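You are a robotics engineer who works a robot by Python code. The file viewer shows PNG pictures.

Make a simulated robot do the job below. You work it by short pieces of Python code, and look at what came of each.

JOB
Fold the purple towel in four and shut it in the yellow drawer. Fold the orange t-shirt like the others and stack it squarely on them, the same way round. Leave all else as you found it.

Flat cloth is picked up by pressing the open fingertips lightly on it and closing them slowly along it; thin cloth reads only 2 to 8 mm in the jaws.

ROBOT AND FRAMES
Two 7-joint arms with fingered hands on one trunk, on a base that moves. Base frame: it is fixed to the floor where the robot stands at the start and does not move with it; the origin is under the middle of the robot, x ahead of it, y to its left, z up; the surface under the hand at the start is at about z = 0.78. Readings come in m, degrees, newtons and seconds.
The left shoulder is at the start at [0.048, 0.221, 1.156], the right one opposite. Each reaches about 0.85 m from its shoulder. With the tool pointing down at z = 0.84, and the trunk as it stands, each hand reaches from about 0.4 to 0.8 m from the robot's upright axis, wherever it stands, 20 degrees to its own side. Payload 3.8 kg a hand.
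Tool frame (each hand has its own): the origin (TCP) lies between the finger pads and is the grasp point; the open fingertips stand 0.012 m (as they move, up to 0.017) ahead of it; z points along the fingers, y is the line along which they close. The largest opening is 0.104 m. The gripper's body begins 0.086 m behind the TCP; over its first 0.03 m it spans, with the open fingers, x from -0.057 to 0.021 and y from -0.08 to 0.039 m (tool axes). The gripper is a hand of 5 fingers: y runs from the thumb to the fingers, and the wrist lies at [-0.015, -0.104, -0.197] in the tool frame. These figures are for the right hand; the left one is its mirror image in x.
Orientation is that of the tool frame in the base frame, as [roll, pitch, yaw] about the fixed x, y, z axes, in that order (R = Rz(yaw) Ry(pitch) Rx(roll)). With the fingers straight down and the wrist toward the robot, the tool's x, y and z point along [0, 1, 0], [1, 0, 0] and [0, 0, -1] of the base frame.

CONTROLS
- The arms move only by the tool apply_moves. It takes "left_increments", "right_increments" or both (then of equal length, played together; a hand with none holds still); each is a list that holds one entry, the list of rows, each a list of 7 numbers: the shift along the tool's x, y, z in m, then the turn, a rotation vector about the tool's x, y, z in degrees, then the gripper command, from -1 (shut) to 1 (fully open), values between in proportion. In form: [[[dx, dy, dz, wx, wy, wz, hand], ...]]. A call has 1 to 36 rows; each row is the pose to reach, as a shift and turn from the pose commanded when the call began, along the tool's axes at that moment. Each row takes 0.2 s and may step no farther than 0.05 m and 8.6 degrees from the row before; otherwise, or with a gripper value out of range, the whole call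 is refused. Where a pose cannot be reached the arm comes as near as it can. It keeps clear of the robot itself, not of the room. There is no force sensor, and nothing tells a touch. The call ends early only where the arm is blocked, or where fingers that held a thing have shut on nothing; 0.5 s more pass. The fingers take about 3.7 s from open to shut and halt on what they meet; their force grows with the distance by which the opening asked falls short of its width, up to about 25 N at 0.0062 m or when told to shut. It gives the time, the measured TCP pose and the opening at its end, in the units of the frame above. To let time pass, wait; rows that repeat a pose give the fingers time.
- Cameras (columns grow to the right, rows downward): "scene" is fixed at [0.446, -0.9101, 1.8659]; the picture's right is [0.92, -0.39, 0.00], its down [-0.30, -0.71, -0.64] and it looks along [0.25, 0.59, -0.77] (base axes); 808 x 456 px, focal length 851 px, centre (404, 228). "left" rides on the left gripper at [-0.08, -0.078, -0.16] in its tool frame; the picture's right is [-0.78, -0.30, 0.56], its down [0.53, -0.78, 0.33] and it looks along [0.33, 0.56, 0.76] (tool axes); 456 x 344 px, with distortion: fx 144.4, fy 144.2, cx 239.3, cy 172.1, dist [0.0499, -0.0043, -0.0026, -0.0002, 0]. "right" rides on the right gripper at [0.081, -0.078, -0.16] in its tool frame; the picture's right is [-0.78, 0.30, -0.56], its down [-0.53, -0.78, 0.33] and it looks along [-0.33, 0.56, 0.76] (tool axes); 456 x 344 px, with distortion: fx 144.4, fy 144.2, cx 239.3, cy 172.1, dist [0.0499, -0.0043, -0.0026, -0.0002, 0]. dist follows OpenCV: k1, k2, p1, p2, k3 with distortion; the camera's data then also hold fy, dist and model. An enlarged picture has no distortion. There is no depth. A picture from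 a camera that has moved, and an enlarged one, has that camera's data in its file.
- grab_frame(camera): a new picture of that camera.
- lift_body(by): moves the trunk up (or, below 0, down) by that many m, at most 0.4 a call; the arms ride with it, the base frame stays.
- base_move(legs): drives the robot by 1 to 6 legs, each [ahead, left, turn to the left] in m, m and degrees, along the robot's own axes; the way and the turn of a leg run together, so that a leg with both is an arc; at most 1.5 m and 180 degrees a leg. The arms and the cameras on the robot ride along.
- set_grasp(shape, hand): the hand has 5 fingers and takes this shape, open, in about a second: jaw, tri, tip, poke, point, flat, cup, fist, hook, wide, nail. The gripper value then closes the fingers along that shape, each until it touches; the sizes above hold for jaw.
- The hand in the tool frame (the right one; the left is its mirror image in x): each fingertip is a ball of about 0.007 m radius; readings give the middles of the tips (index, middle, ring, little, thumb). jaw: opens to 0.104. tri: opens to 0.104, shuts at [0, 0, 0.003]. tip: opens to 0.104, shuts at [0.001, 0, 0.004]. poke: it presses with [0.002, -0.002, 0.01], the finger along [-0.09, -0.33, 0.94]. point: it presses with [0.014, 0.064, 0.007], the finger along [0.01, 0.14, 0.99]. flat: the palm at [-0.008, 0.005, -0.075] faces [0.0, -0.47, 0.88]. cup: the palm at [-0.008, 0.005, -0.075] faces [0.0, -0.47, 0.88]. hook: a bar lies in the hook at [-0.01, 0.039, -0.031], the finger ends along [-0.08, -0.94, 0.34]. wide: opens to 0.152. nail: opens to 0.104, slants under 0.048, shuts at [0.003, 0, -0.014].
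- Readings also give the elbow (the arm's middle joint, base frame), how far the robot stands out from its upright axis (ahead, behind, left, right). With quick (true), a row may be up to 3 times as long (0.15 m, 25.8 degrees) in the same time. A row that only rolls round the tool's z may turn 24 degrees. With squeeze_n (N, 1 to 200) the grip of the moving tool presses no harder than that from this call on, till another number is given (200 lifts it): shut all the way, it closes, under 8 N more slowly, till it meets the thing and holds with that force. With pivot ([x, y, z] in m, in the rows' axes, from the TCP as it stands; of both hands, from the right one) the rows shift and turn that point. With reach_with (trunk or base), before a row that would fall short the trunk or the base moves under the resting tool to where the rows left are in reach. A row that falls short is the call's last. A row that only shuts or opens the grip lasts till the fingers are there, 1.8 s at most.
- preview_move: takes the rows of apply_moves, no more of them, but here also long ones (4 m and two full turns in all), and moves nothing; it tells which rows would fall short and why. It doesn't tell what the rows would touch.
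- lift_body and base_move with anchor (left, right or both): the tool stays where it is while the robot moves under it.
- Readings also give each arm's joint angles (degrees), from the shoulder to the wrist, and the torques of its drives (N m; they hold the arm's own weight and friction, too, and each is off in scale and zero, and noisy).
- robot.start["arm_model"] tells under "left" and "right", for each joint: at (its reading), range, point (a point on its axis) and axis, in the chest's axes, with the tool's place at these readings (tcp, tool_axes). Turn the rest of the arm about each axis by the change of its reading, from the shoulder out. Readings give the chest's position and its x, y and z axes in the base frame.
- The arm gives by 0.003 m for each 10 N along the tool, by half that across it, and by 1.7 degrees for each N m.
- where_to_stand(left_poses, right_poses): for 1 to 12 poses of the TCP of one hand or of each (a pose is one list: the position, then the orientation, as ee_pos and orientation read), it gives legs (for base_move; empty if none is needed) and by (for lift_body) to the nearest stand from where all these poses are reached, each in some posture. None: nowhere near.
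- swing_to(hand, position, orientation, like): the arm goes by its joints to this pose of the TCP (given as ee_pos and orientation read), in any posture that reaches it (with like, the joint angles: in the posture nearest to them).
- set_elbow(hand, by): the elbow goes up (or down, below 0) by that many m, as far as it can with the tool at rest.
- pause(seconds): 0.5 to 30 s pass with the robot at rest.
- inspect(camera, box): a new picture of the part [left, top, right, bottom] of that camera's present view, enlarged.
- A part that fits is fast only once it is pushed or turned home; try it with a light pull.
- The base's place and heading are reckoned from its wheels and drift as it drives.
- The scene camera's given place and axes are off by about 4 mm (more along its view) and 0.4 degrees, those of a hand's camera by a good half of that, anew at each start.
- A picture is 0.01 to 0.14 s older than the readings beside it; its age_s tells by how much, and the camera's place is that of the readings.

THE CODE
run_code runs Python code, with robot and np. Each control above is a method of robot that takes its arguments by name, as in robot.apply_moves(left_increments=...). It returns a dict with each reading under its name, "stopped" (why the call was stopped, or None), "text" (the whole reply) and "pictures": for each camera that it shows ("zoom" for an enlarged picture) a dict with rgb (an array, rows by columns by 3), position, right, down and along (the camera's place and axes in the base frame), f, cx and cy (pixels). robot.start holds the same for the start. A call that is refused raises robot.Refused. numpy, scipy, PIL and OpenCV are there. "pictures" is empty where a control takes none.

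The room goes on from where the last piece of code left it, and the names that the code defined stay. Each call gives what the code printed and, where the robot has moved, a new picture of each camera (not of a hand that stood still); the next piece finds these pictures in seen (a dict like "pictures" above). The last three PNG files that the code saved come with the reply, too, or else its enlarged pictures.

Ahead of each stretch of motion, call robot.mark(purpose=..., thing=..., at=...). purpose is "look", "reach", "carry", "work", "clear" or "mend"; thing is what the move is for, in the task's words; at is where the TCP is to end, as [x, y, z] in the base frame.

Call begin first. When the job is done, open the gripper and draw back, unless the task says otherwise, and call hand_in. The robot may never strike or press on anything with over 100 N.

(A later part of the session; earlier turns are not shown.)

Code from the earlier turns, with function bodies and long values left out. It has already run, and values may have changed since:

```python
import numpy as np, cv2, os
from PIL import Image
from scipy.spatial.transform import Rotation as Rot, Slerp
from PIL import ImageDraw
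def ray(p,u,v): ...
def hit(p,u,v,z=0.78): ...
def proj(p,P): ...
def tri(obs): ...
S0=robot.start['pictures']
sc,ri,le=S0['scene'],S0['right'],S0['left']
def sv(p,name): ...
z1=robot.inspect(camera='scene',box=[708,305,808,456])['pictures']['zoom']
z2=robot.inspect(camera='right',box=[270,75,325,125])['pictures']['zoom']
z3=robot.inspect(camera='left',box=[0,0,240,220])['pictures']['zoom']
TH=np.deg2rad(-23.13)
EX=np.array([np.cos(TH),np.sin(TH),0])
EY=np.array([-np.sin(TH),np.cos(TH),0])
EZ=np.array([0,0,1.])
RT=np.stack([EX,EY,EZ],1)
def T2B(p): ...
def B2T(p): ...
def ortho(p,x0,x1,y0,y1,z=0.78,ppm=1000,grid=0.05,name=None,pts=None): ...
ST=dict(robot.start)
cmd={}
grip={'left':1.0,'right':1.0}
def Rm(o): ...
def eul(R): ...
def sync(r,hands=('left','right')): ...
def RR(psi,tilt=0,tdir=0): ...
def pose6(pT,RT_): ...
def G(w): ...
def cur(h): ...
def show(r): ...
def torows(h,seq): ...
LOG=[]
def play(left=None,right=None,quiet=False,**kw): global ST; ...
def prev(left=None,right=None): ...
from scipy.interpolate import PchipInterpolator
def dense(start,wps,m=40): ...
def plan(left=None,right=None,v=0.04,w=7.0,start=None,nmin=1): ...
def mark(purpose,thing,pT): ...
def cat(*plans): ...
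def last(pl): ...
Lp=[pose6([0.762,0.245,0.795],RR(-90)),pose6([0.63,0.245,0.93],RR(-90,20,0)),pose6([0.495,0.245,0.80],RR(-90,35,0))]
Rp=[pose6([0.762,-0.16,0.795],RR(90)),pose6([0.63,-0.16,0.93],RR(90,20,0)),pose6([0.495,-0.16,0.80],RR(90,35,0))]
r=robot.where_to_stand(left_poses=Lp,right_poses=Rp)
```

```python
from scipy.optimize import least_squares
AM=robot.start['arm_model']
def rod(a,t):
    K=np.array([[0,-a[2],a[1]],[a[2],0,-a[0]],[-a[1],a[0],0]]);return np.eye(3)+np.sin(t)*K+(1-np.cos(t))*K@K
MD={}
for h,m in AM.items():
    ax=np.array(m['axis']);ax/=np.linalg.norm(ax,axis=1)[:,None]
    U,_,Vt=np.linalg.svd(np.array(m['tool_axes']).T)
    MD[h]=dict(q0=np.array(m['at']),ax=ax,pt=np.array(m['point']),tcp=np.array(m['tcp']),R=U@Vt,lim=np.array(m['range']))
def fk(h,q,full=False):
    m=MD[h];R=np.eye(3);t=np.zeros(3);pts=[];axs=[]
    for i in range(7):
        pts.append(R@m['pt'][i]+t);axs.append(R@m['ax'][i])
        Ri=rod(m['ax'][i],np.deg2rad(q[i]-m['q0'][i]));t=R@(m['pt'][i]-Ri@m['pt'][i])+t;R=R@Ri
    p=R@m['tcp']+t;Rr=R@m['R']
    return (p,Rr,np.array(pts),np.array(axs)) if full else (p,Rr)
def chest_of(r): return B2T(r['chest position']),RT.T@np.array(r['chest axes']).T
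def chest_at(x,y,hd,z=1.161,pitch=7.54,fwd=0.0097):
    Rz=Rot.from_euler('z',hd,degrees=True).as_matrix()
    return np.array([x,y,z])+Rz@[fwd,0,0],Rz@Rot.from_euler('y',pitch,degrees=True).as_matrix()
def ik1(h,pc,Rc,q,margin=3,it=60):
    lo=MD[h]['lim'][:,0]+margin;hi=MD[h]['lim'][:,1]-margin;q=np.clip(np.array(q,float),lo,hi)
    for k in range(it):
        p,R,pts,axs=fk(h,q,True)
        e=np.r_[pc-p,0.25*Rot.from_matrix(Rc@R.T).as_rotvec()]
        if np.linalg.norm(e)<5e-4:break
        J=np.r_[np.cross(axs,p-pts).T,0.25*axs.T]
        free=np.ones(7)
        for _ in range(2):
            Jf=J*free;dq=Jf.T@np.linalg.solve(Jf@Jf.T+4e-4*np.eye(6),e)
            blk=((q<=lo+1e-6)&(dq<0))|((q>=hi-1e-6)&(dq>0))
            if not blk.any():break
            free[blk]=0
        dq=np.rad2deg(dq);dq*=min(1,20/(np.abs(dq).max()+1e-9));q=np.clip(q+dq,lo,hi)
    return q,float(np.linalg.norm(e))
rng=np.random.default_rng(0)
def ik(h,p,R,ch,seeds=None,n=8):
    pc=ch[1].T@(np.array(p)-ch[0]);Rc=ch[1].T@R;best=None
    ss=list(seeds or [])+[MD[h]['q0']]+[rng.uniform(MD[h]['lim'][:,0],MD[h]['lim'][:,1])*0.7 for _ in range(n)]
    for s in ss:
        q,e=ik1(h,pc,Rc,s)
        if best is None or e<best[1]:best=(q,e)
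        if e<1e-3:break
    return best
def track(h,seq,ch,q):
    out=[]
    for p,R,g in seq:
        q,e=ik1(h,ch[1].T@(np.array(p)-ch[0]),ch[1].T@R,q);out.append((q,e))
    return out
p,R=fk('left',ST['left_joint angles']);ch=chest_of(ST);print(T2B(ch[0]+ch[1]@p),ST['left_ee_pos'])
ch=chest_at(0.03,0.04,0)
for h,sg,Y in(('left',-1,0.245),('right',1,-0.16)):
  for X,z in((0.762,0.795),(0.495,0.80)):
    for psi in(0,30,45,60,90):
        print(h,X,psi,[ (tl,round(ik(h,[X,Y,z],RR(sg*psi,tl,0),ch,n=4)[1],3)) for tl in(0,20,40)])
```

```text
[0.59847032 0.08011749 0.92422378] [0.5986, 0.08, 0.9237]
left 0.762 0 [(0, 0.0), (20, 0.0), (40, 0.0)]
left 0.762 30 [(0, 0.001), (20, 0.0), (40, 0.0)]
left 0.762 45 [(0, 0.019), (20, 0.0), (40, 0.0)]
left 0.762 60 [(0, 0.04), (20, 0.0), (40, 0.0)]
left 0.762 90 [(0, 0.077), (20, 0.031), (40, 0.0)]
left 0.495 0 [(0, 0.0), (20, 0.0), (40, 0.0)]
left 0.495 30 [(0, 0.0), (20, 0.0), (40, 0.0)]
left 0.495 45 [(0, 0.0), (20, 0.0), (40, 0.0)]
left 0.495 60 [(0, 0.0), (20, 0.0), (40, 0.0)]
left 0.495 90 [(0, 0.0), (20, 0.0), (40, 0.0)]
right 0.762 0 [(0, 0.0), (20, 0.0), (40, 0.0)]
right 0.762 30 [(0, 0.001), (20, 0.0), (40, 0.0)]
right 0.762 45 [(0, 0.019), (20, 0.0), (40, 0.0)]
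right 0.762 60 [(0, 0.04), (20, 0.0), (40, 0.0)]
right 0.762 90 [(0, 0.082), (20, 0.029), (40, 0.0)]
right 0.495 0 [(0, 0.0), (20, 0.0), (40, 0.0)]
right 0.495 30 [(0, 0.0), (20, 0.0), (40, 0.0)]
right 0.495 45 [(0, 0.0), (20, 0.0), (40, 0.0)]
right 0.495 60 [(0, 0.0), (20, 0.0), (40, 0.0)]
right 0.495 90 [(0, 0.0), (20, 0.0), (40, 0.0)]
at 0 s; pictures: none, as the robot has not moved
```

```python
def baseT(r=None):
    r=r or ST;x,y,hd=r['robot x, y, heading'];p=B2T([x,y,0]);return p[0],p[1],hd-np.rad2deg(TH)
print(baseT())
print('wheel',B2T(hit(ri,82,295,0.12)).round(3),'body',B2T(hit(ri,62,300,0.28)).round(3))
mark('reach','purple towel',[0.65,0.12,0.92])
r=robot.base_move(legs=[[0.06,0.02,-23.2]]);ST=r;sync(r);show(r);print(baseT(),r['stands out'],r['pictures'].keys())
P1=r['pictures']
```

```text
(np.float64(-0.0017454468795079796), np.float64(0.0007767980373403735), np.float64(23.23))
wheel [ 0.265 -0.173  0.12 ] body [ 0.267 -0.133  0.28 ]
t=2.0 stopped=None base=[0.0645, 0.0063, -23.4] chest=[0.0689, 0.0041, 1.161]
 left: T[0.6525 0.1068 0.9236] err[0. 0. 0.] y[ 1. -0.  0.] z[ 0. -0. -1.] w=0.1037 q=[50, 11, -31, 95, 12, -93, 32] tq=[14.59, -1.15, 3.8, 5.99, -0.58, 0.82, 0.09]
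 right: T[ 0.5343 -0.332   0.9565] err[0. 0. 0.] y[ 1.   -0.01  0.  ] z[-0. -0. -1.] w=0.1037 q=[27, 88, -19, 120, -112, 60, -144] tq=[7.28, 7.86, 7.3, -0.48, -0.51, -0.66, 0.18]
(np.float64(0.05684047070332523), np.float64(0.031130385320847314), np.float64(-0.2699999999999996)) [0.67, 0.38, 0.33, 0.58] dict_keys([])
at 2 s; pictures: scene, right, left
```

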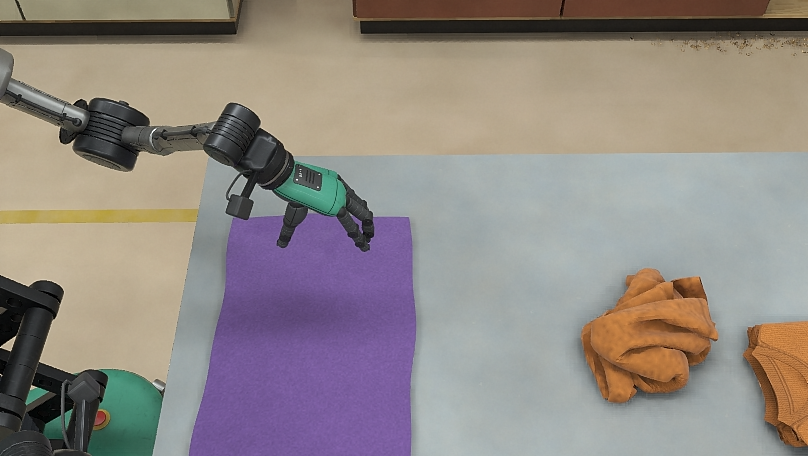

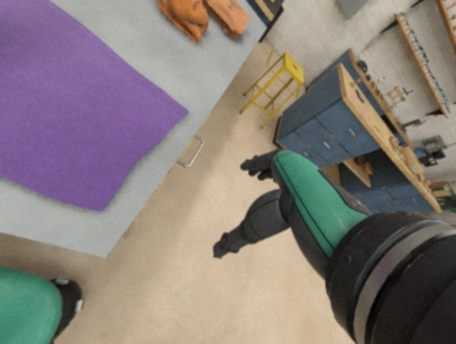

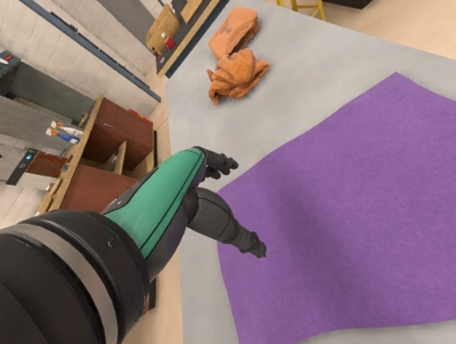

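```python
def up(p,name,s=2):
    im=Image.fromarray(p['rgb']); im.resize((int(im.width*s),int(im.height*s)),Image.LANCZOS).save(name)
def zoom(cam,box,name=None,s=2):
    z=robot.inspect(camera=cam,box=[int(b) for b in box])['pictures']['zoom']
    if name: up(z,name,s)
    return z
S1=dict(seen)
zh=zoom('right',[150,105,240,185],'z0.png')
ortho(S1['right'],0.3,1.9,-0.45,0.55,z=0.78,ppm=800,grid=0.1,name='z1.png');ortho(S1['left'],0.3,1.9,-0.45,0.55,z=0.78,ppm=800,grid=0.1,name='z2.png');
```

```text
at 2 s; pictures: z0.png, z1.png, z2.png
```

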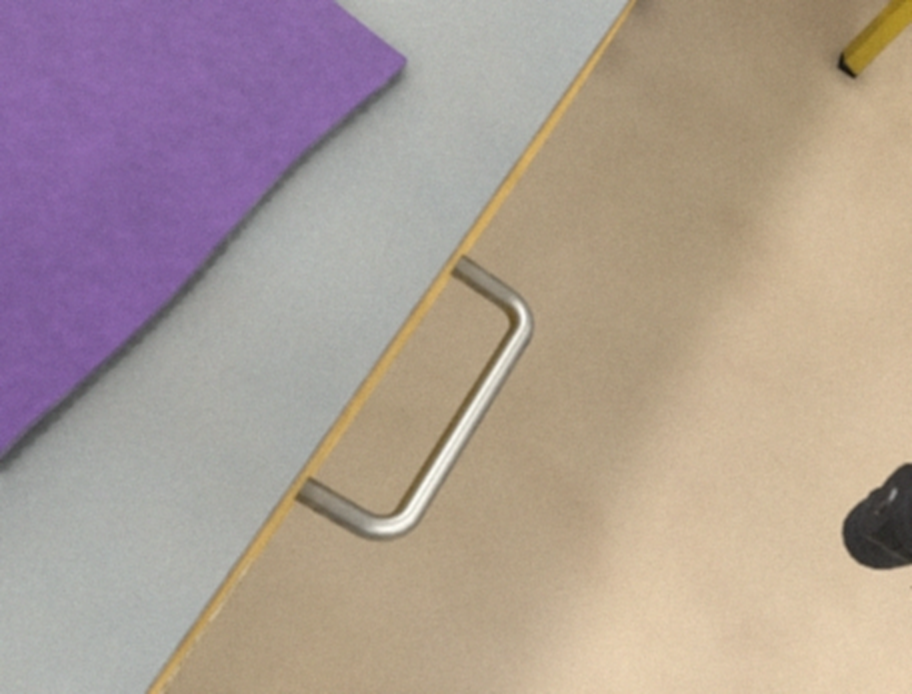

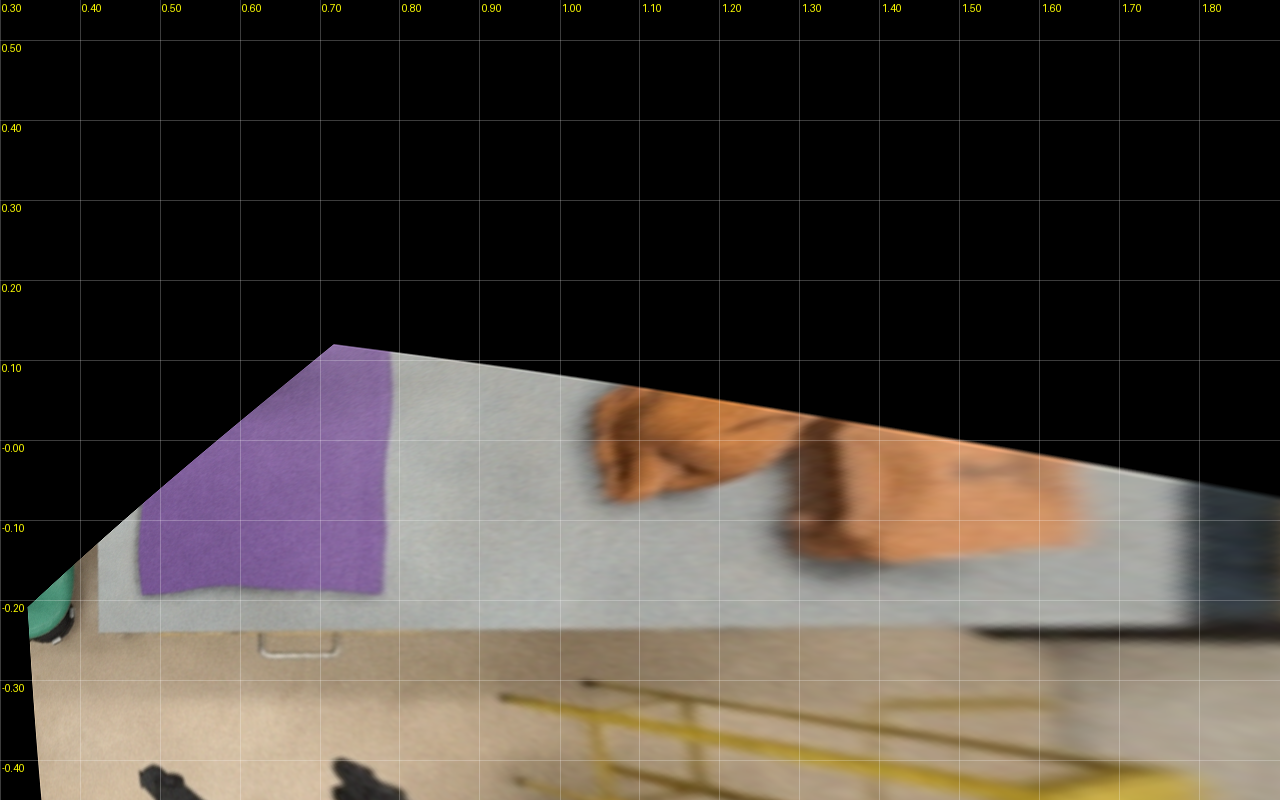

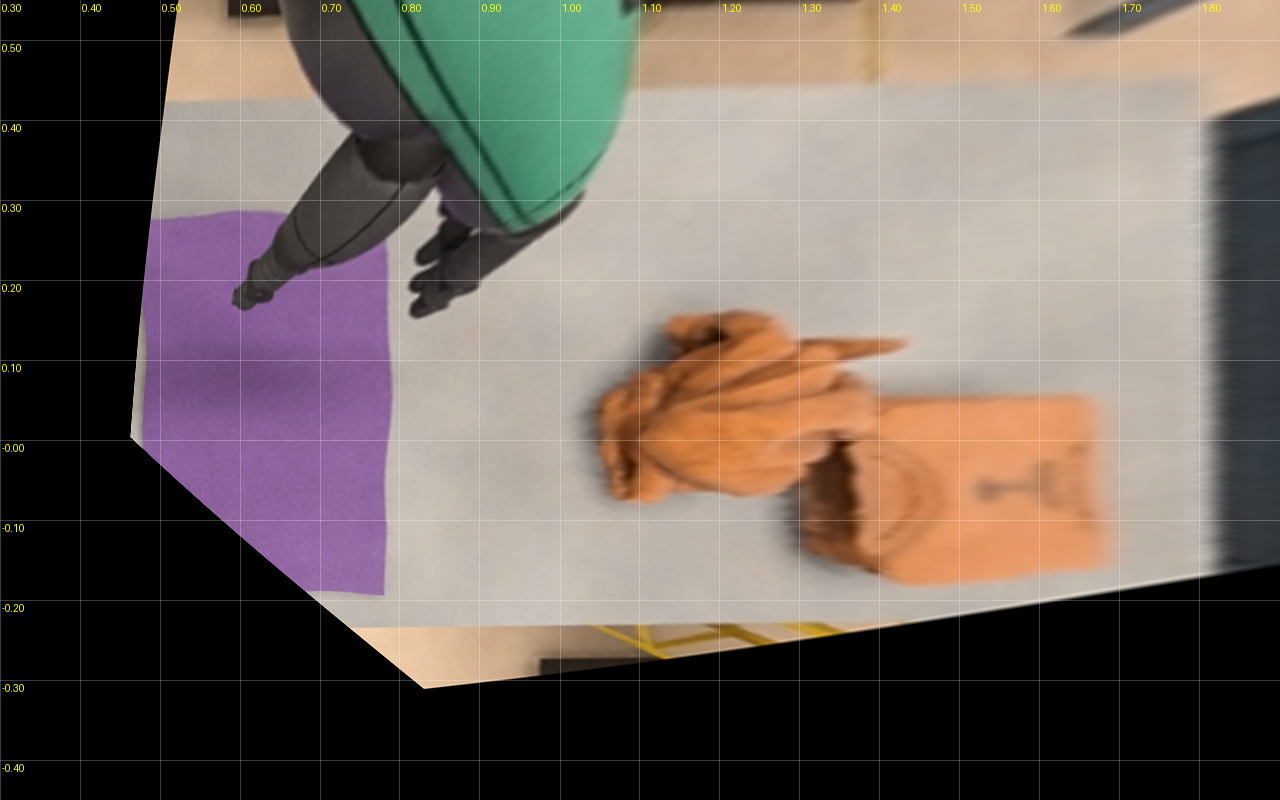

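```python
gL=np.array([0.754,0.247,0.0]);gR=np.array([0.752,-0.163,0.0])
RL=RR(-45);RRt=RR(45)
pl=plan(left=[(gL+[0,0,0.85],RL,G(0.045))],right=[(gR+[0,0,0.85],RRt,G(0.045))],nmin=10)
full=cat(pl,plan(left=[(gL+[0,0,0.795],RL,G(0.045))],right=[(gR+[0,0,0.795],RRt,G(0.045))],start=last(pl)))
r=prev(**full)
ch=chest_of(ST)
for h in full:
    tr=track(h,full[h],ch,ST[h+'_joint angles']);print(h,[round(e,3) for q,e in tr],tr[-1][0].round())
```

```text
right hand would fall short: row 6, 7, 8, 9, 10, 11, 12, 13 (row 6: joint 7 at its end (1 is at the shoulder); short by 0.019 m and 3.0 degrees; another posture of the arm reaches the last pose; with reach_with the robot looks for a place from which the rows are in reach)
left fingertips at the last pose, as now bent (base frame): [[0.806, -0.125, 0.793], [0.822, -0.119, 0.792], [0.839, -0.114, 0.796], [0.851, -0.106, 0.815], [0.768, -0.014, 0.793]]
right fingertips at the last pose, as now bent (base frame): [[0.679, -0.418, 0.793], [0.686, -0.433, 0.792], [0.692, -0.449, 0.796], [0.696, -0.464, 0.815], [0.572, -0.467, 0.794]]
left [0.0, 0.0, 0.0, 0.0, 0.0, 0.0, 0.0, 0.0, 0.0, 0.0, 0.0, 0.0, 0.0] [ 68.  14. -22.  29.  55. -63. -55.]
right [0.0, 0.0, 0.0, 0.0, 0.0, 0.014, 0.03, 0.06, 0.075, 0.086, 0.083, 0.085, 0.082] [ 108.   30. -140.   69.  -86.   11. -169.]
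at 2 s; pictures: scene
```

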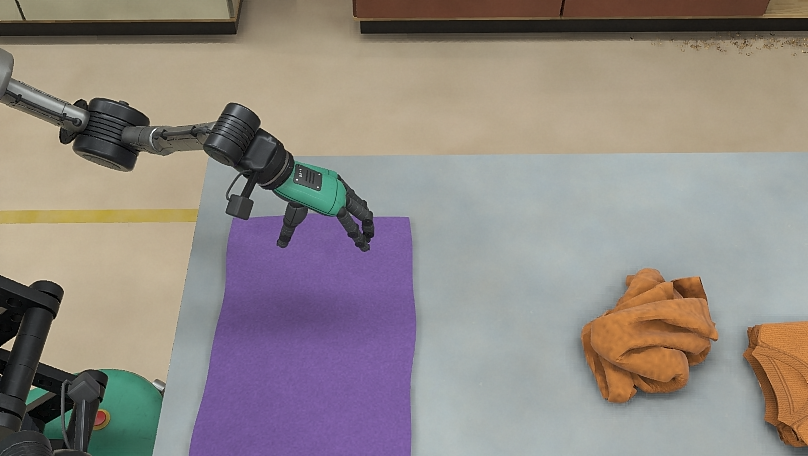

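```python
qL=track('left',pl['left'],ch,ST['left_joint angles'])[-1][0];print(qL.round())
print(fk('left',qL)[0],fk('right',qL)[0]);print(fk('left',qL)[1].round(2));print(fk('right',qL)[1].round(2))
sols=[]
for i in range(40):
    s=rng.uniform(MD['right']['lim'][:,0],MD['right']['lim'][:,1])*0.8
    q,e=ik1('right',ch[1].T@(gR+[0,0,0.85]-ch[0]),ch[1].T@RRt,s)
    if e<1e-3: sols.append(q.round())
for q in sorted(map(tuple,sols),key=lambda q:(q[5]>0,q[2])):print(np.array(q).astype(int),(ch[0]+ch[1]@fk('right',q,True)[2][3]).round(2))
```

```text
[ 67.  17. -22.  40.  54. -70. -47.]
[ 0.72542293  0.22109335 -0.21741022] [ 0.72542427 -0.22094809 -0.21743184]
[[ 0.7   0.71  0.13]
 [ 0.71 -0.7  -0.  ]
 [ 0.09  0.09 -0.99]]
[[-0.7   0.71  0.13]
 [ 0.71  0.7   0.  ]
 [-0.09  0.09 -0.99]]
[  93   26 -107   41  128  -45  -45] [ 0.37 -0.29  1.13]
[ 85  27 -84  41 106 -51 -41] [ 0.37 -0.3   1.1 ]
[ 79  25 -67  41  91 -56 -40] [ 0.36 -0.29  1.08]
[ 77  24 -61  41  86 -58 -40] [ 0.36 -0.29  1.07]
[ 73  21 -47  41  74 -62 -41] [ 0.36 -0.28  1.06]
[ 70  18 -36  41  64 -66 -43] [ 0.36 -0.27  1.05]
[ 69  18 -33  41  61 -67 -43] [ 0.36 -0.27  1.04]
[ 68  15 -26  41  55 -69 -44] [ 0.36 -0.26  1.04]
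[ 65   7  -3  41  34 -74 -50] [ 0.36 -0.23  1.02]
[ 65   3   5  41  26 -76 -53] [ 0.36 -0.21  1.02]
[ 67  -4  24  41   9 -78 -59] [ 0.36 -0.18  1.03]
[ 69  -7  32  41   1 -78 -62] [ 0.37 -0.17  1.04]
[ 70  -8  37  41  -3 -78 -64] [ 0.37 -0.17  1.04]
[ 80 -15  70  41 -32 -74 -75] [ 0.38 -0.14  1.08]
[104  -9 141  41 -94 -55 -86] [ 0.39 -0.17  1.17]
[ 104   19 -143   41   -9   40  121] [ 0.38 -0.27  1.16]
[ 89  27 -94  41 -65  48 138] [ 0.37 -0.3   1.11]
[ 83  26 -79  41 -78  53 140] [ 0.37 -0.29  1.09]
[  71   20  -41   41 -112   64  138] [ 0.36 -0.27  1.05]
[ 93 -16 105  41 119  66  97] [ 0.39 -0.14  1.13]
at 2 s; pictures: none, as the robot has not moved
```

```python
def handpts(h):
    s=1 if h=='right' else -1
    return np.array([[0,-.06,.01],[0.006*s,.06,.011],[-.028*s,.06,.007],[-.043*s,.057,-.012],[.081*s,-.078,-.14],[.10*s,-.078,-.16],[-.015*s,-.15,-.197],[-.058*s,-.068,-.129],[0,0,0]])
def swingcheck(h,q0,q1,ch):
    for u in np.linspace(0,1,11):
        q=np.array(q0)+(np.array(q1)-q0)*u;p,R,pts,_=fk(h,q,True);p=ch[0]+ch[1]@p;R=ch[1]@R
        hp=p+handpts(h)@R.T
        print(round(u,1),p.round(2),'minz',hp[:,2].min().round(3),'elbow',(ch[0]+ch[1]@pts[3]).round(2))
qR,e=ik1('right',ch[1].T@(gR+[0,0,0.87]-ch[0]),ch[1].T@RRt,[73,21,-47,41,74,-62,-41]);print(qR.round(),e)
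swingcheck('right',np.array(ST['right_joint angles']),qR,ch)
```

```text
[ 74.  22. -47.  43.  74. -64. -39.] 0.00030083700978656797
0.0 [ 0.53 -0.33  0.96] minz 0.946 elbow [ 0.13 -0.48  1.15]
0.1 [ 0.58 -0.27  0.99] minz 0.966 elbow [ 0.14 -0.48  1.12]
0.2 [ 0.63 -0.24  1.06] minz 1.011 elbow [ 0.16 -0.47  1.09]
0.3 [ 0.68 -0.26  1.13] minz 1.062 elbow [ 0.19 -0.46  1.07]
0.4 [ 0.73 -0.31  1.17] minz 1.099 elbow [ 0.21 -0.44  1.05]
0.5 [ 0.78 -0.38  1.15] minz 1.08 elbow [ 0.24 -0.42  1.04]
0.6 [ 0.81 -0.42  1.09] minz 0.999 elbow [ 0.27 -0.4   1.03]
0.7 [ 0.83 -0.42  1.01] minz 0.947 elbow [ 0.29 -0.37  1.03]
0.8 [ 0.82 -0.36  0.93] minz 0.906 elbow [ 0.32 -0.35  1.04]
0.9 [ 0.8  -0.27  0.88] minz 0.861 elbow [ 0.34 -0.32  1.05]
1.0 [ 0.75 -0.16  0.87] minz 0.859 elbow [ 0.36 -0.28  1.06]
at 2 s; pictures: none, as the robot has not moved
```

```python
def swing(h,pT,R,like=None):
    global ST
    a=pose6(pT,R);kw={} if like is None else dict(like=[float(x) for x in like])
    r=robot.swing_to(hand=h,position=a[:3],orientation=a[3:],**kw);ST=r
    if r['stopped']: sync(r,[h])
    else: cmd[h]=(T2B(pT),RT@R)
    show(r);return r
def grab(*cams):
    return {c:robot.grab_frame(camera=c)['pictures'][c] for c in (cams or('scene','left','right'))}
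mark('reach','purple towel',gR+[0,0,0.83])
swing('right',gR+[0,0,0.89],RRt,qR)
S2=grab('right')
pl=plan(left=[(gL+[0,0,0.83],RL,G(0.045))],right=[(gR+[0,0,0.83],RRt,G(0.045))],nmin=8)
r=play(**pl);print(r['left_fingertips'],r['right_fingertips'])
```

```text
t=6.7 stopped=None base=[0.0644, 0.0063, -23.4] chest=[0.0685, 0.0044, 1.161]
 left: T[0.6521 0.107  0.9237] err[-0.4  0.3  0.1] y[ 1. -0.  0.] z[ 0. -0. -1.] w=0.1037 q=[50, 11, -31, 95, 12, -93, 32] tq=[14.85, -1.43, 3.72, 5.8, -0.57, 0.89, 0.09]
 right: T[ 0.7524 -0.1629  0.8898] err[ 0.4  0.1 -0.2] y[ 0.71  0.71 -0.  ] z[-0.  0. -1.] w=0.1037 q=[74, 22, -44, 44, 71, -67, -38] tq=[14.74, 2.02, 3.75, 6.15, 0.44, 0.63, 0.23]
t=8.8 stopped=None base=[0.0644, 0.0063, -23.4] chest=[0.0685, 0.0045, 1.161]
 left: T[0.7533 0.2473 0.8312] err[-0.7  0.3  1.2] y[ 0.71 -0.7   0.  ] z[ 0. -0. -1.] w=0.0475 q=[67, 16, -23, 38, 55, -67, -49] tq=[17.93, 2.05, 2.49, 6.6, 0.31, 0.8, 0.14]
 right: T[ 0.7521 -0.1625  0.8298] err[ 0.1  0.5 -0.2] y[ 0.71  0.71 -0.  ] z[-0.  0. -1.] w=0.0448 q=[71, 19, -43, 38, 71, -62, -44] tq=[14.82, 1.99, 3.2, 6.37, 0.57, 0.51, 0.21]
[[-0.0062, 0.0299, 0.0043], [0.0114, 0.0313, 0.0042], [0.027, 0.0316, -0.0002], [0.0426, 0.0319, -0.0127], [0.0006, -0.0309, 0.0034]] [[0.0061, 0.0291, 0.0037], [-0.0116, 0.0285, 0.004], [-0.0263, 0.0301, -0.0002], [-0.0427, 0.0321, -0.0119], [-0.0003, -0.0289, 0.0033]]
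at 9 s; pictures: scene, right, left
```

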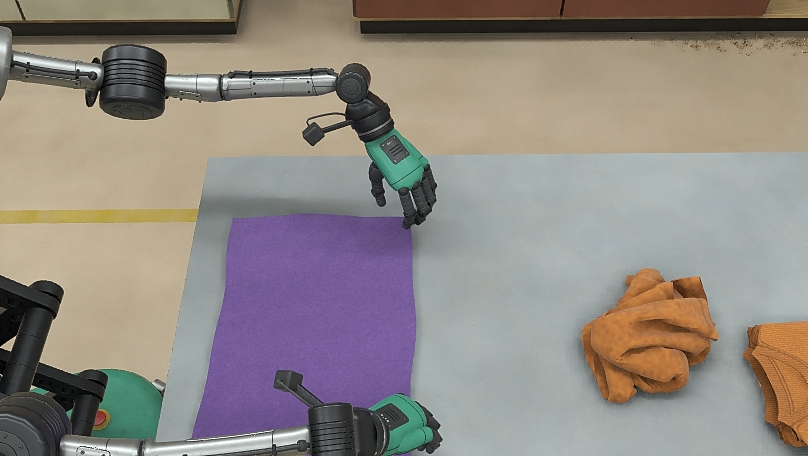

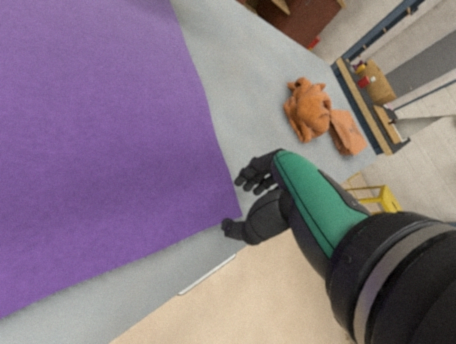

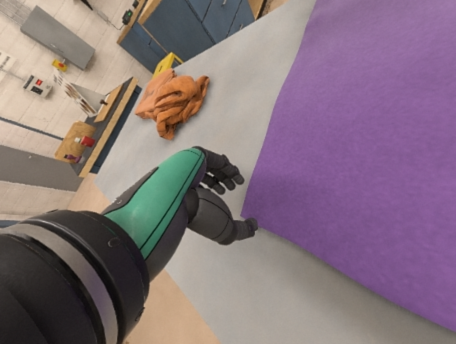

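```python
S3=dict(seen)
from scipy.spatial import cKDTree
def hits(p,uv,z):
    uv=np.asarray(uv,float).reshape(-1,1,2)
    if p.get('dist') is not None:
        K=np.array([[p['f'],0,p['cx']],[0,p.get('fy',p['f']),p['cy']],[0,0,1.]])
        xy=cv2.undistortPointsIter(uv,K,np.array(p['dist'],float),None,None,(3,100,1e-9))[:,0]
    else: xy=(uv[:,0]-[p['cx'],p['cy']])/p['f']
    d=xy[:,:1]*p['right']+xy[:,1:]*p['down']+p['along'];o=np.array(p['position'])
    return (o+d*((z-o[2])/d[:,2])[:,None])@RT
def pmask(rgb):
    f=rgb.astype(float);return ((f[...,0]+f[...,2])/2-f[...,1])/(f.sum(2)/3+10)
def pcont(p):
    m=pmask(p['rgb']);k=4
    M=cv2.resize(m,None,fx=k,fy=k,interpolation=cv2.INTER_CUBIC)>0.19
    cs,_=cv2.findContours(M.astype(np.uint8),cv2.RETR_EXTERNAL,cv2.CHAIN_APPROX_NONE);c=max(cs,key=cv2.contourArea)[:,0].astype(float)
    c=(c+0.5)/k;H,W=m.shape
    ok=(c[:,0]>3)&(c[:,0]<W-3)&(c[:,1]>3)&(c[:,1]<H-3)
    dark=cv2.dilate((p['rgb'].max(2)<75).astype(np.uint8),np.ones((7,7)))
    ok&=dark[np.clip(c[:,1].astype(int),0,H-1),np.clip(c[:,0].astype(int),0,W-1)]==0
    return c[ok]
views={'r0':S0['right'],'r1':S1['right'],'r2':S2['right'],'r3':S3['right'],'l0':S0['left'],'l1':S1['left'],'l3':S3['left'],'s':S1['scene']}
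C={k:pcont(p) for k,p in views.items()}
def cost(a,b,z):
    A=hits(views[a],C[a],z)[:,:2];B=hits(views[b],C[b],z)[:,:2]
    d,_=cKDTree(B).query(A);return np.mean(np.minimum(d,0.008))
zs=np.arange(0.77,0.80,0.001)
for a,b in[('r3','r0'),('r3','r1'),('r3','r2'),('r2','r0'),('r1','r0'),('l3','l0'),('l3','l1'),('l1','l0'),('l3','r3'),('l3','r0'),('r3','l1'),('l3','s'),('r3','s')]:
    cs=[cost(a,b,z) for z in zs];print(a,b,zs[np.argmin(cs)].round(3),round(min(cs),4))
import matplotlib;matplotlib.use('Agg');import matplotlib.pyplot as plt
plt.figure(figsize=(9,12))
for k in views:
    A=hits(views[k],C[k],0.783);plt.plot(A[:,0],A[:,1],'.',ms=1,label=k)
plt.axis('equal');plt.xlim(0.44,0.83);plt.ylim(-0.23,0.32);plt.legend(markerscale=8);plt.grid();plt.tight_layout();plt.savefig('z0.png');plt.close()
```

```text
r3 r0 0.77 0.0042
r3 r1 0.781 0.0041
r3 r2 0.79 0.0004
r2 r0 0.77 0.0041
r1 r0 0.778 0.001
l3 l0 0.791 0.0031
l3 l1 0.785 0.0023
l1 l0 0.781 0.0052
l3 r3 0.77 0.008
l3 r0 0.782 0.0011
r3 l1 0.782 0.0071
l3 s 0.783 0.0044
r3 s 0.799 0.0047
Traceback (most recent call last):
  File "code14", line 31, in <module>
    import matplotlib;matplotlib.use('Agg');import matplotlib.pyplot as plt
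    ^^^^^^^^^^^^^^^^^
ModuleNotFoundError: No module named 'matplotlib'
at 9 s; pictures: none, as the robot has not moved
```

```python
def plot(sets,x0,x1,y0,y1,name,ppm=2000,grid=0.05):
    I=Image.new('RGB',(int((x1-x0)*ppm),int((y1-y0)*ppm)),'white');d=ImageDraw.Draw(I)
    for x in np.arange(np.ceil(x0/grid)*grid,x1,grid): d.line([((x-x0)*ppm,0),((x-x0)*ppm,I.height)],fill='#ddd');d.text(((x-x0)*ppm+2,2),f'{x:.2f}',fill='black')
    for y in np.arange(np.ceil(y0/grid)*grid,y1,grid): d.line([(0,(y1-y)*ppm),(I.width,(y1-y)*ppm)],fill='#ddd');d.text((2,(y1-y)*ppm+2),f'{y:.2f}',fill='black')
    cols=['red','orange','magenta','brown','blue','cyan','green','black','gray','purple']
    for i,(k,A) in enumerate(sets.items()):
        d.text((I.width//2,I.height//2+14*i),k,fill=cols[i%10])
        for q in A: d.point(((q[0]-x0)*ppm,(y1-q[1])*ppm),fill=cols[i%10])
    I.save(name)
plot({k:hits(views[k],C[k],0.785) for k in views},0.44,0.83,-0.23,0.32,'z0.png')
def overlay(p,ptsT,name,s=2,r=4,cols=None):
    im=Image.fromarray(p['rgb']);im=im.resize((int(im.width*s),int(im.height*s)),Image.LANCZOS);d=ImageDraw.Draw(im)
    for i,q in enumerate(ptsT):
        u,v=proj(p,T2B(q))*s
        if np.isfinite(u): d.ellipse([u-r,v-r,u+r,v+r],outline=(cols[i] if cols else 'red'),width=2)
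    im.save(name)
def tips(h,r=None):
    r=r or ST;return B2T(r[h+'_ee_pos'])+np.array(r[h+'_fingertips'])@(RT.T@Rm(r[h+'_orientation'])).T
zr=zoom('right',[195,165,295,255]);zl=zoom('left',[195,160,295,250])
overlay(zr,tips('right'),'z1.png');overlay(zl,tips('left'),'z2.png')
```

```text
at 9 s; pictures: z0.png, z1.png, z2.png
```

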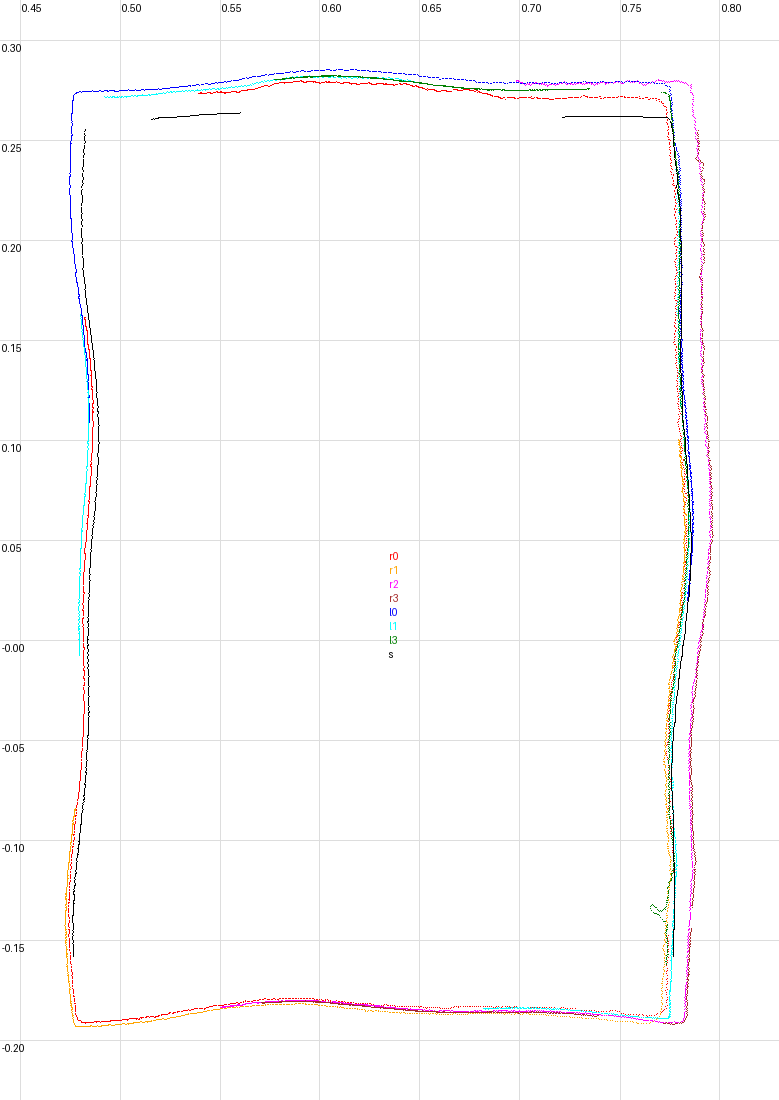

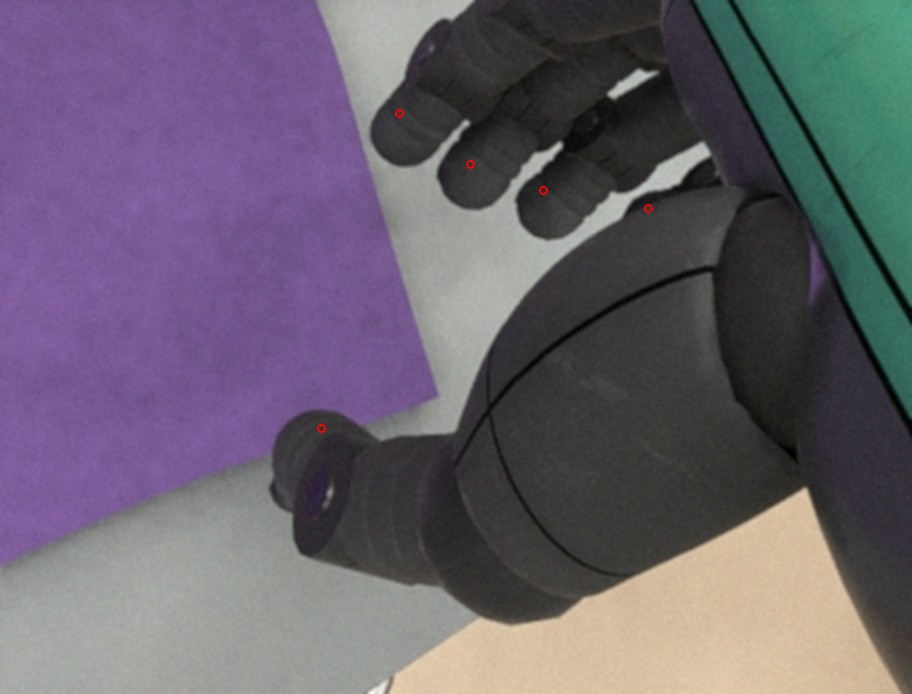

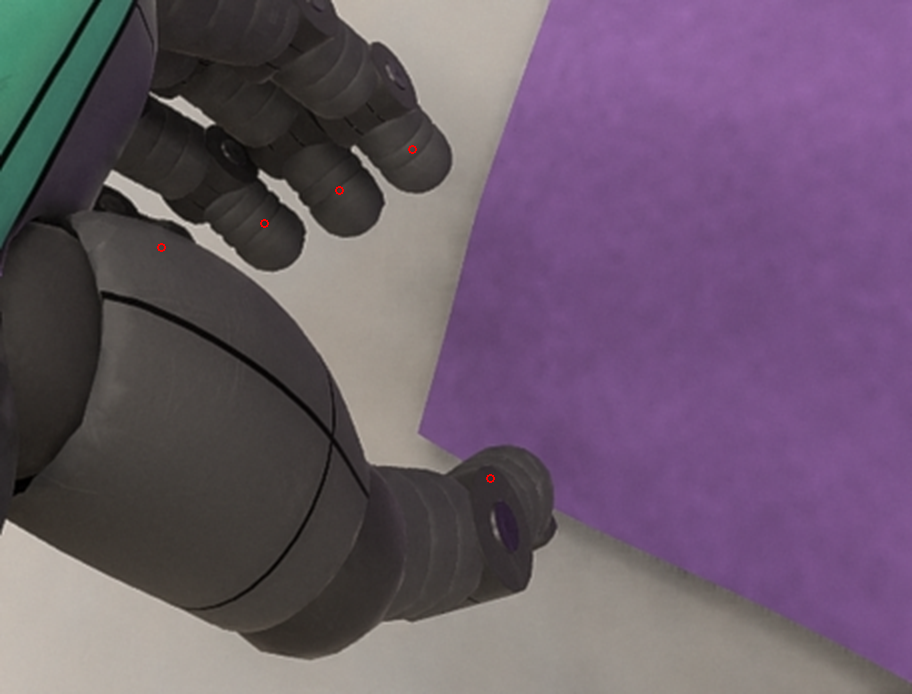

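```python
def wrench(h,r,r0):
    """rough force on the tool (table frame) from the change of joint torques"""
    ch=chest_of(r);p,R,pts,axs=fk(h,r[h+'_joint angles'],True)
    J=np.cross(axs,p-pts)
    dt=np.array(r[h+'_joint torques'])-np.array(r0[h+'_joint torques'])
    W=np.array([1,1,1,1.5,5,5,5.]);f=np.linalg.lstsq(J*W[:,None],-dt*W,rcond=None)[0]
    return (ch[1]@f).round(1)
r0=ST
gL=np.array([0.746,0.246,0.0]);gR=np.array([0.754,-0.158,0.0])
mark('reach','purple towel',gR+[0,0,0.794])
r=play(**plan(left=[(gL+[0,0,0.794],RL,G(0.045))],right=[(gR+[0,0,0.794],RRt,G(0.045))],v=0.015))
print(r['left_fingertips'],r['right_fingertips']);print(wrench('left',r,r0),wrench('right',r,r0))
zr=zoom('right',[195,150,295,250]);zl=zoom('left',[185,150,285,250])
overlay(zr,tips('right'),'z1.png');overlay(zl,tips('left'),'z2.png');zoom('scene',[350,170,450,250],'z0.png',1)
```

```text
t=10.1 stopped=None base=[0.0644, 0.0063, -23.4] chest=[0.0673, 0.0052, 1.1613]
 left: T[0.7449 0.2465 0.7968] err[-1.1  0.5  2.8] y[ 0.71 -0.7   0.01] z[ 0.01 -0.   -1.  ] w=0.0445 q=[64, 16, -23, 37, 56, -64, -51] tq=[15.77, 2.28, 2.24, 5.84, 0.17, 0.27, 0.12]
 right: T[ 0.7549 -0.1579  0.8002] err[0.9 0.1 6.2] y[0.71 0.71 0.01] z[ 0.  0. -1.] w=0.0448 q=[71, 15, -42, 28, 71, -58, -50] tq=[9.63, 0.4, 0.66, 3.36, -0.07, -0.07, 0.2]
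[[-0.006, 0.0297, 0.004], [0.0112, 0.0311, 0.0041], [0.027, 0.0316, -0.0002], [0.0426, 0.0319, -0.0127], [0.0006, -0.0309, 0.0034]] [[0.006, 0.0277, 0.0047], [-0.0103, 0.0284, 0.0032], [-0.0263, 0.0301, -0.0002], [-0.0427, 0.0321, -0.0119], [-0.0004, -0.0306, 0.0028]]
[ 2.1 -0.1  1.7] [-0.1 -1.   9.5]
at 10 s; pictures: scene, right, left, z1.png, z2.png, z0.png
```

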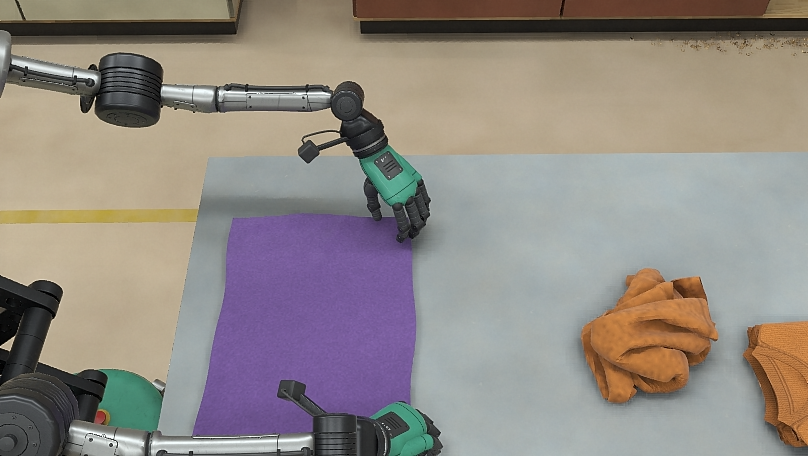

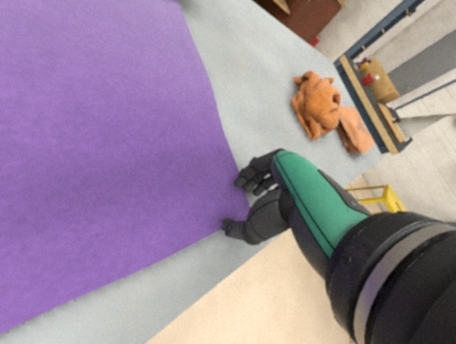

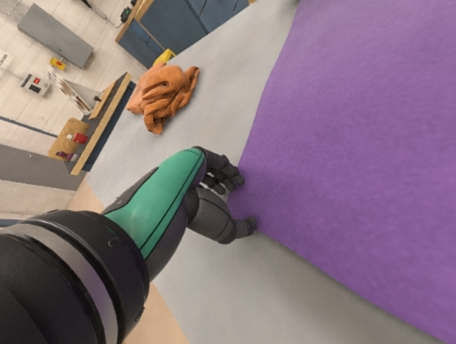

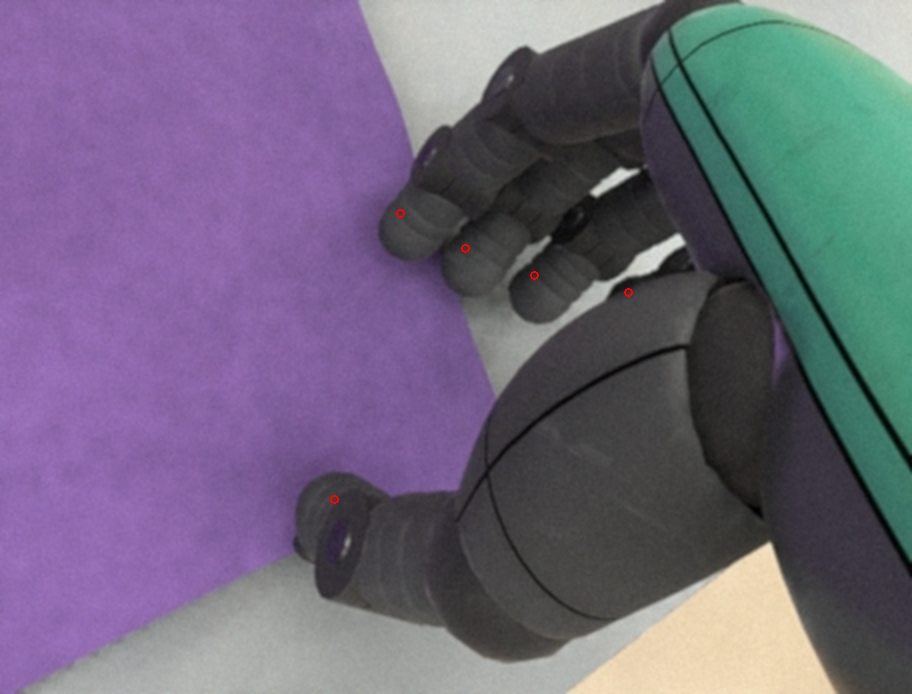

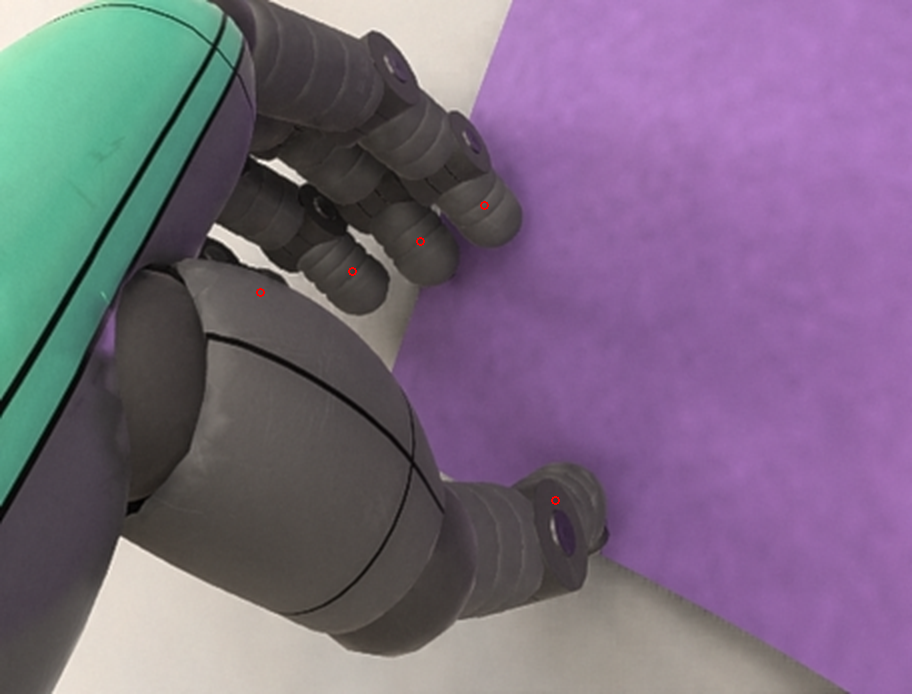

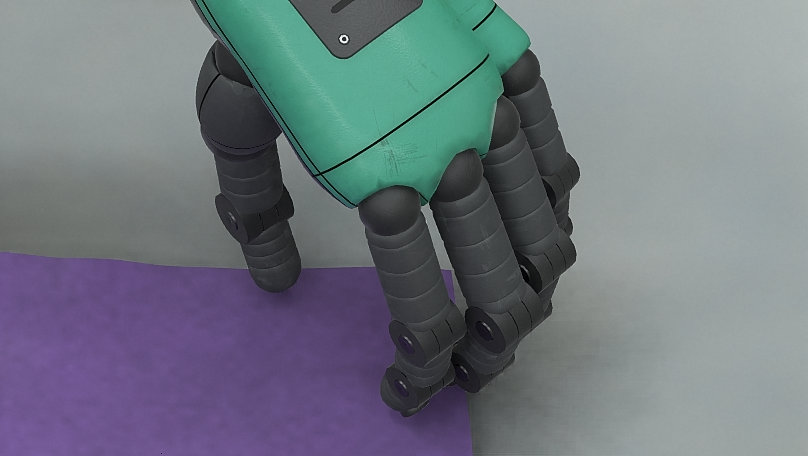

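```python
mark('work','purple towel',gR+[0,0,0.796])
n=10
L=[(gL+[0,0,0.7935],RL,G(0.045*(1-(i+1)/n))) for i in range(n)];Rr=[(gR+[0,0,0.7965],RRt,G(0.045*(1-(i+1)/n))) for i in range(n)]
r=play(left=L+[L[-1]]*2,right=Rr+[Rr[-1]]*2)
print(r['left_fingertips'],r['right_fingertips']);print(wrench('left',r,r0),wrench('right',r,r0))
zr=zoom('right',[195,150,295,250],'z1.png');zl=zoom('left',[185,150,285,250],'z2.png');zoom('scene',[350,170,450,250],'z0.png',1)
```

```text
t=13.7 stopped=None base=[0.0644, 0.0063, -23.4] chest=[0.0678, 0.0053, 1.1612]
 left: T[0.7455 0.2465 0.7963] err[-0.5  0.5  2.8] y[ 0.71 -0.7   0.01] z[ 0. -0. -1.] w=0.0046 q=[64, 16, -23, 37, 56, -64, -51] tq=[15.03, 2.63, 1.89, 4.87, -0.32, 0.12, 0.03]
 right: T[ 0.7553 -0.1558  0.8016] err[1.3 2.2 5.1] y[0.71 0.71 0.01] z[ 0.01  0.   -1.  ] w=0.0 q=[71, 15, -42, 29, 71, -58, -50] tq=[10.71, 2.16, 0.71, 1.82, -0.73, -0.37, 0.12]
[[-0.0082, 0.0113, 0.0041], [0.0114, 0.0105, 0.0041], [0.0266, 0.005, 0.0], [0.0422, 0.0073, -0.0126], [-0.0021, -0.0029, 0.0009]] [[0.0069, 0.0069, 0.0046], [-0.0121, 0.0046, 0.0055], [-0.0281, -0.0001, 0.0012], [-0.0437, 0.002, -0.0121], [-0.0006, -0.001, 0.0028]]
[ 2.4 -1.4  3.4] [2.  2.8 8. ]
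at 14 s; pictures: scene, right, left, z1.png, z2.png, z0.png
```

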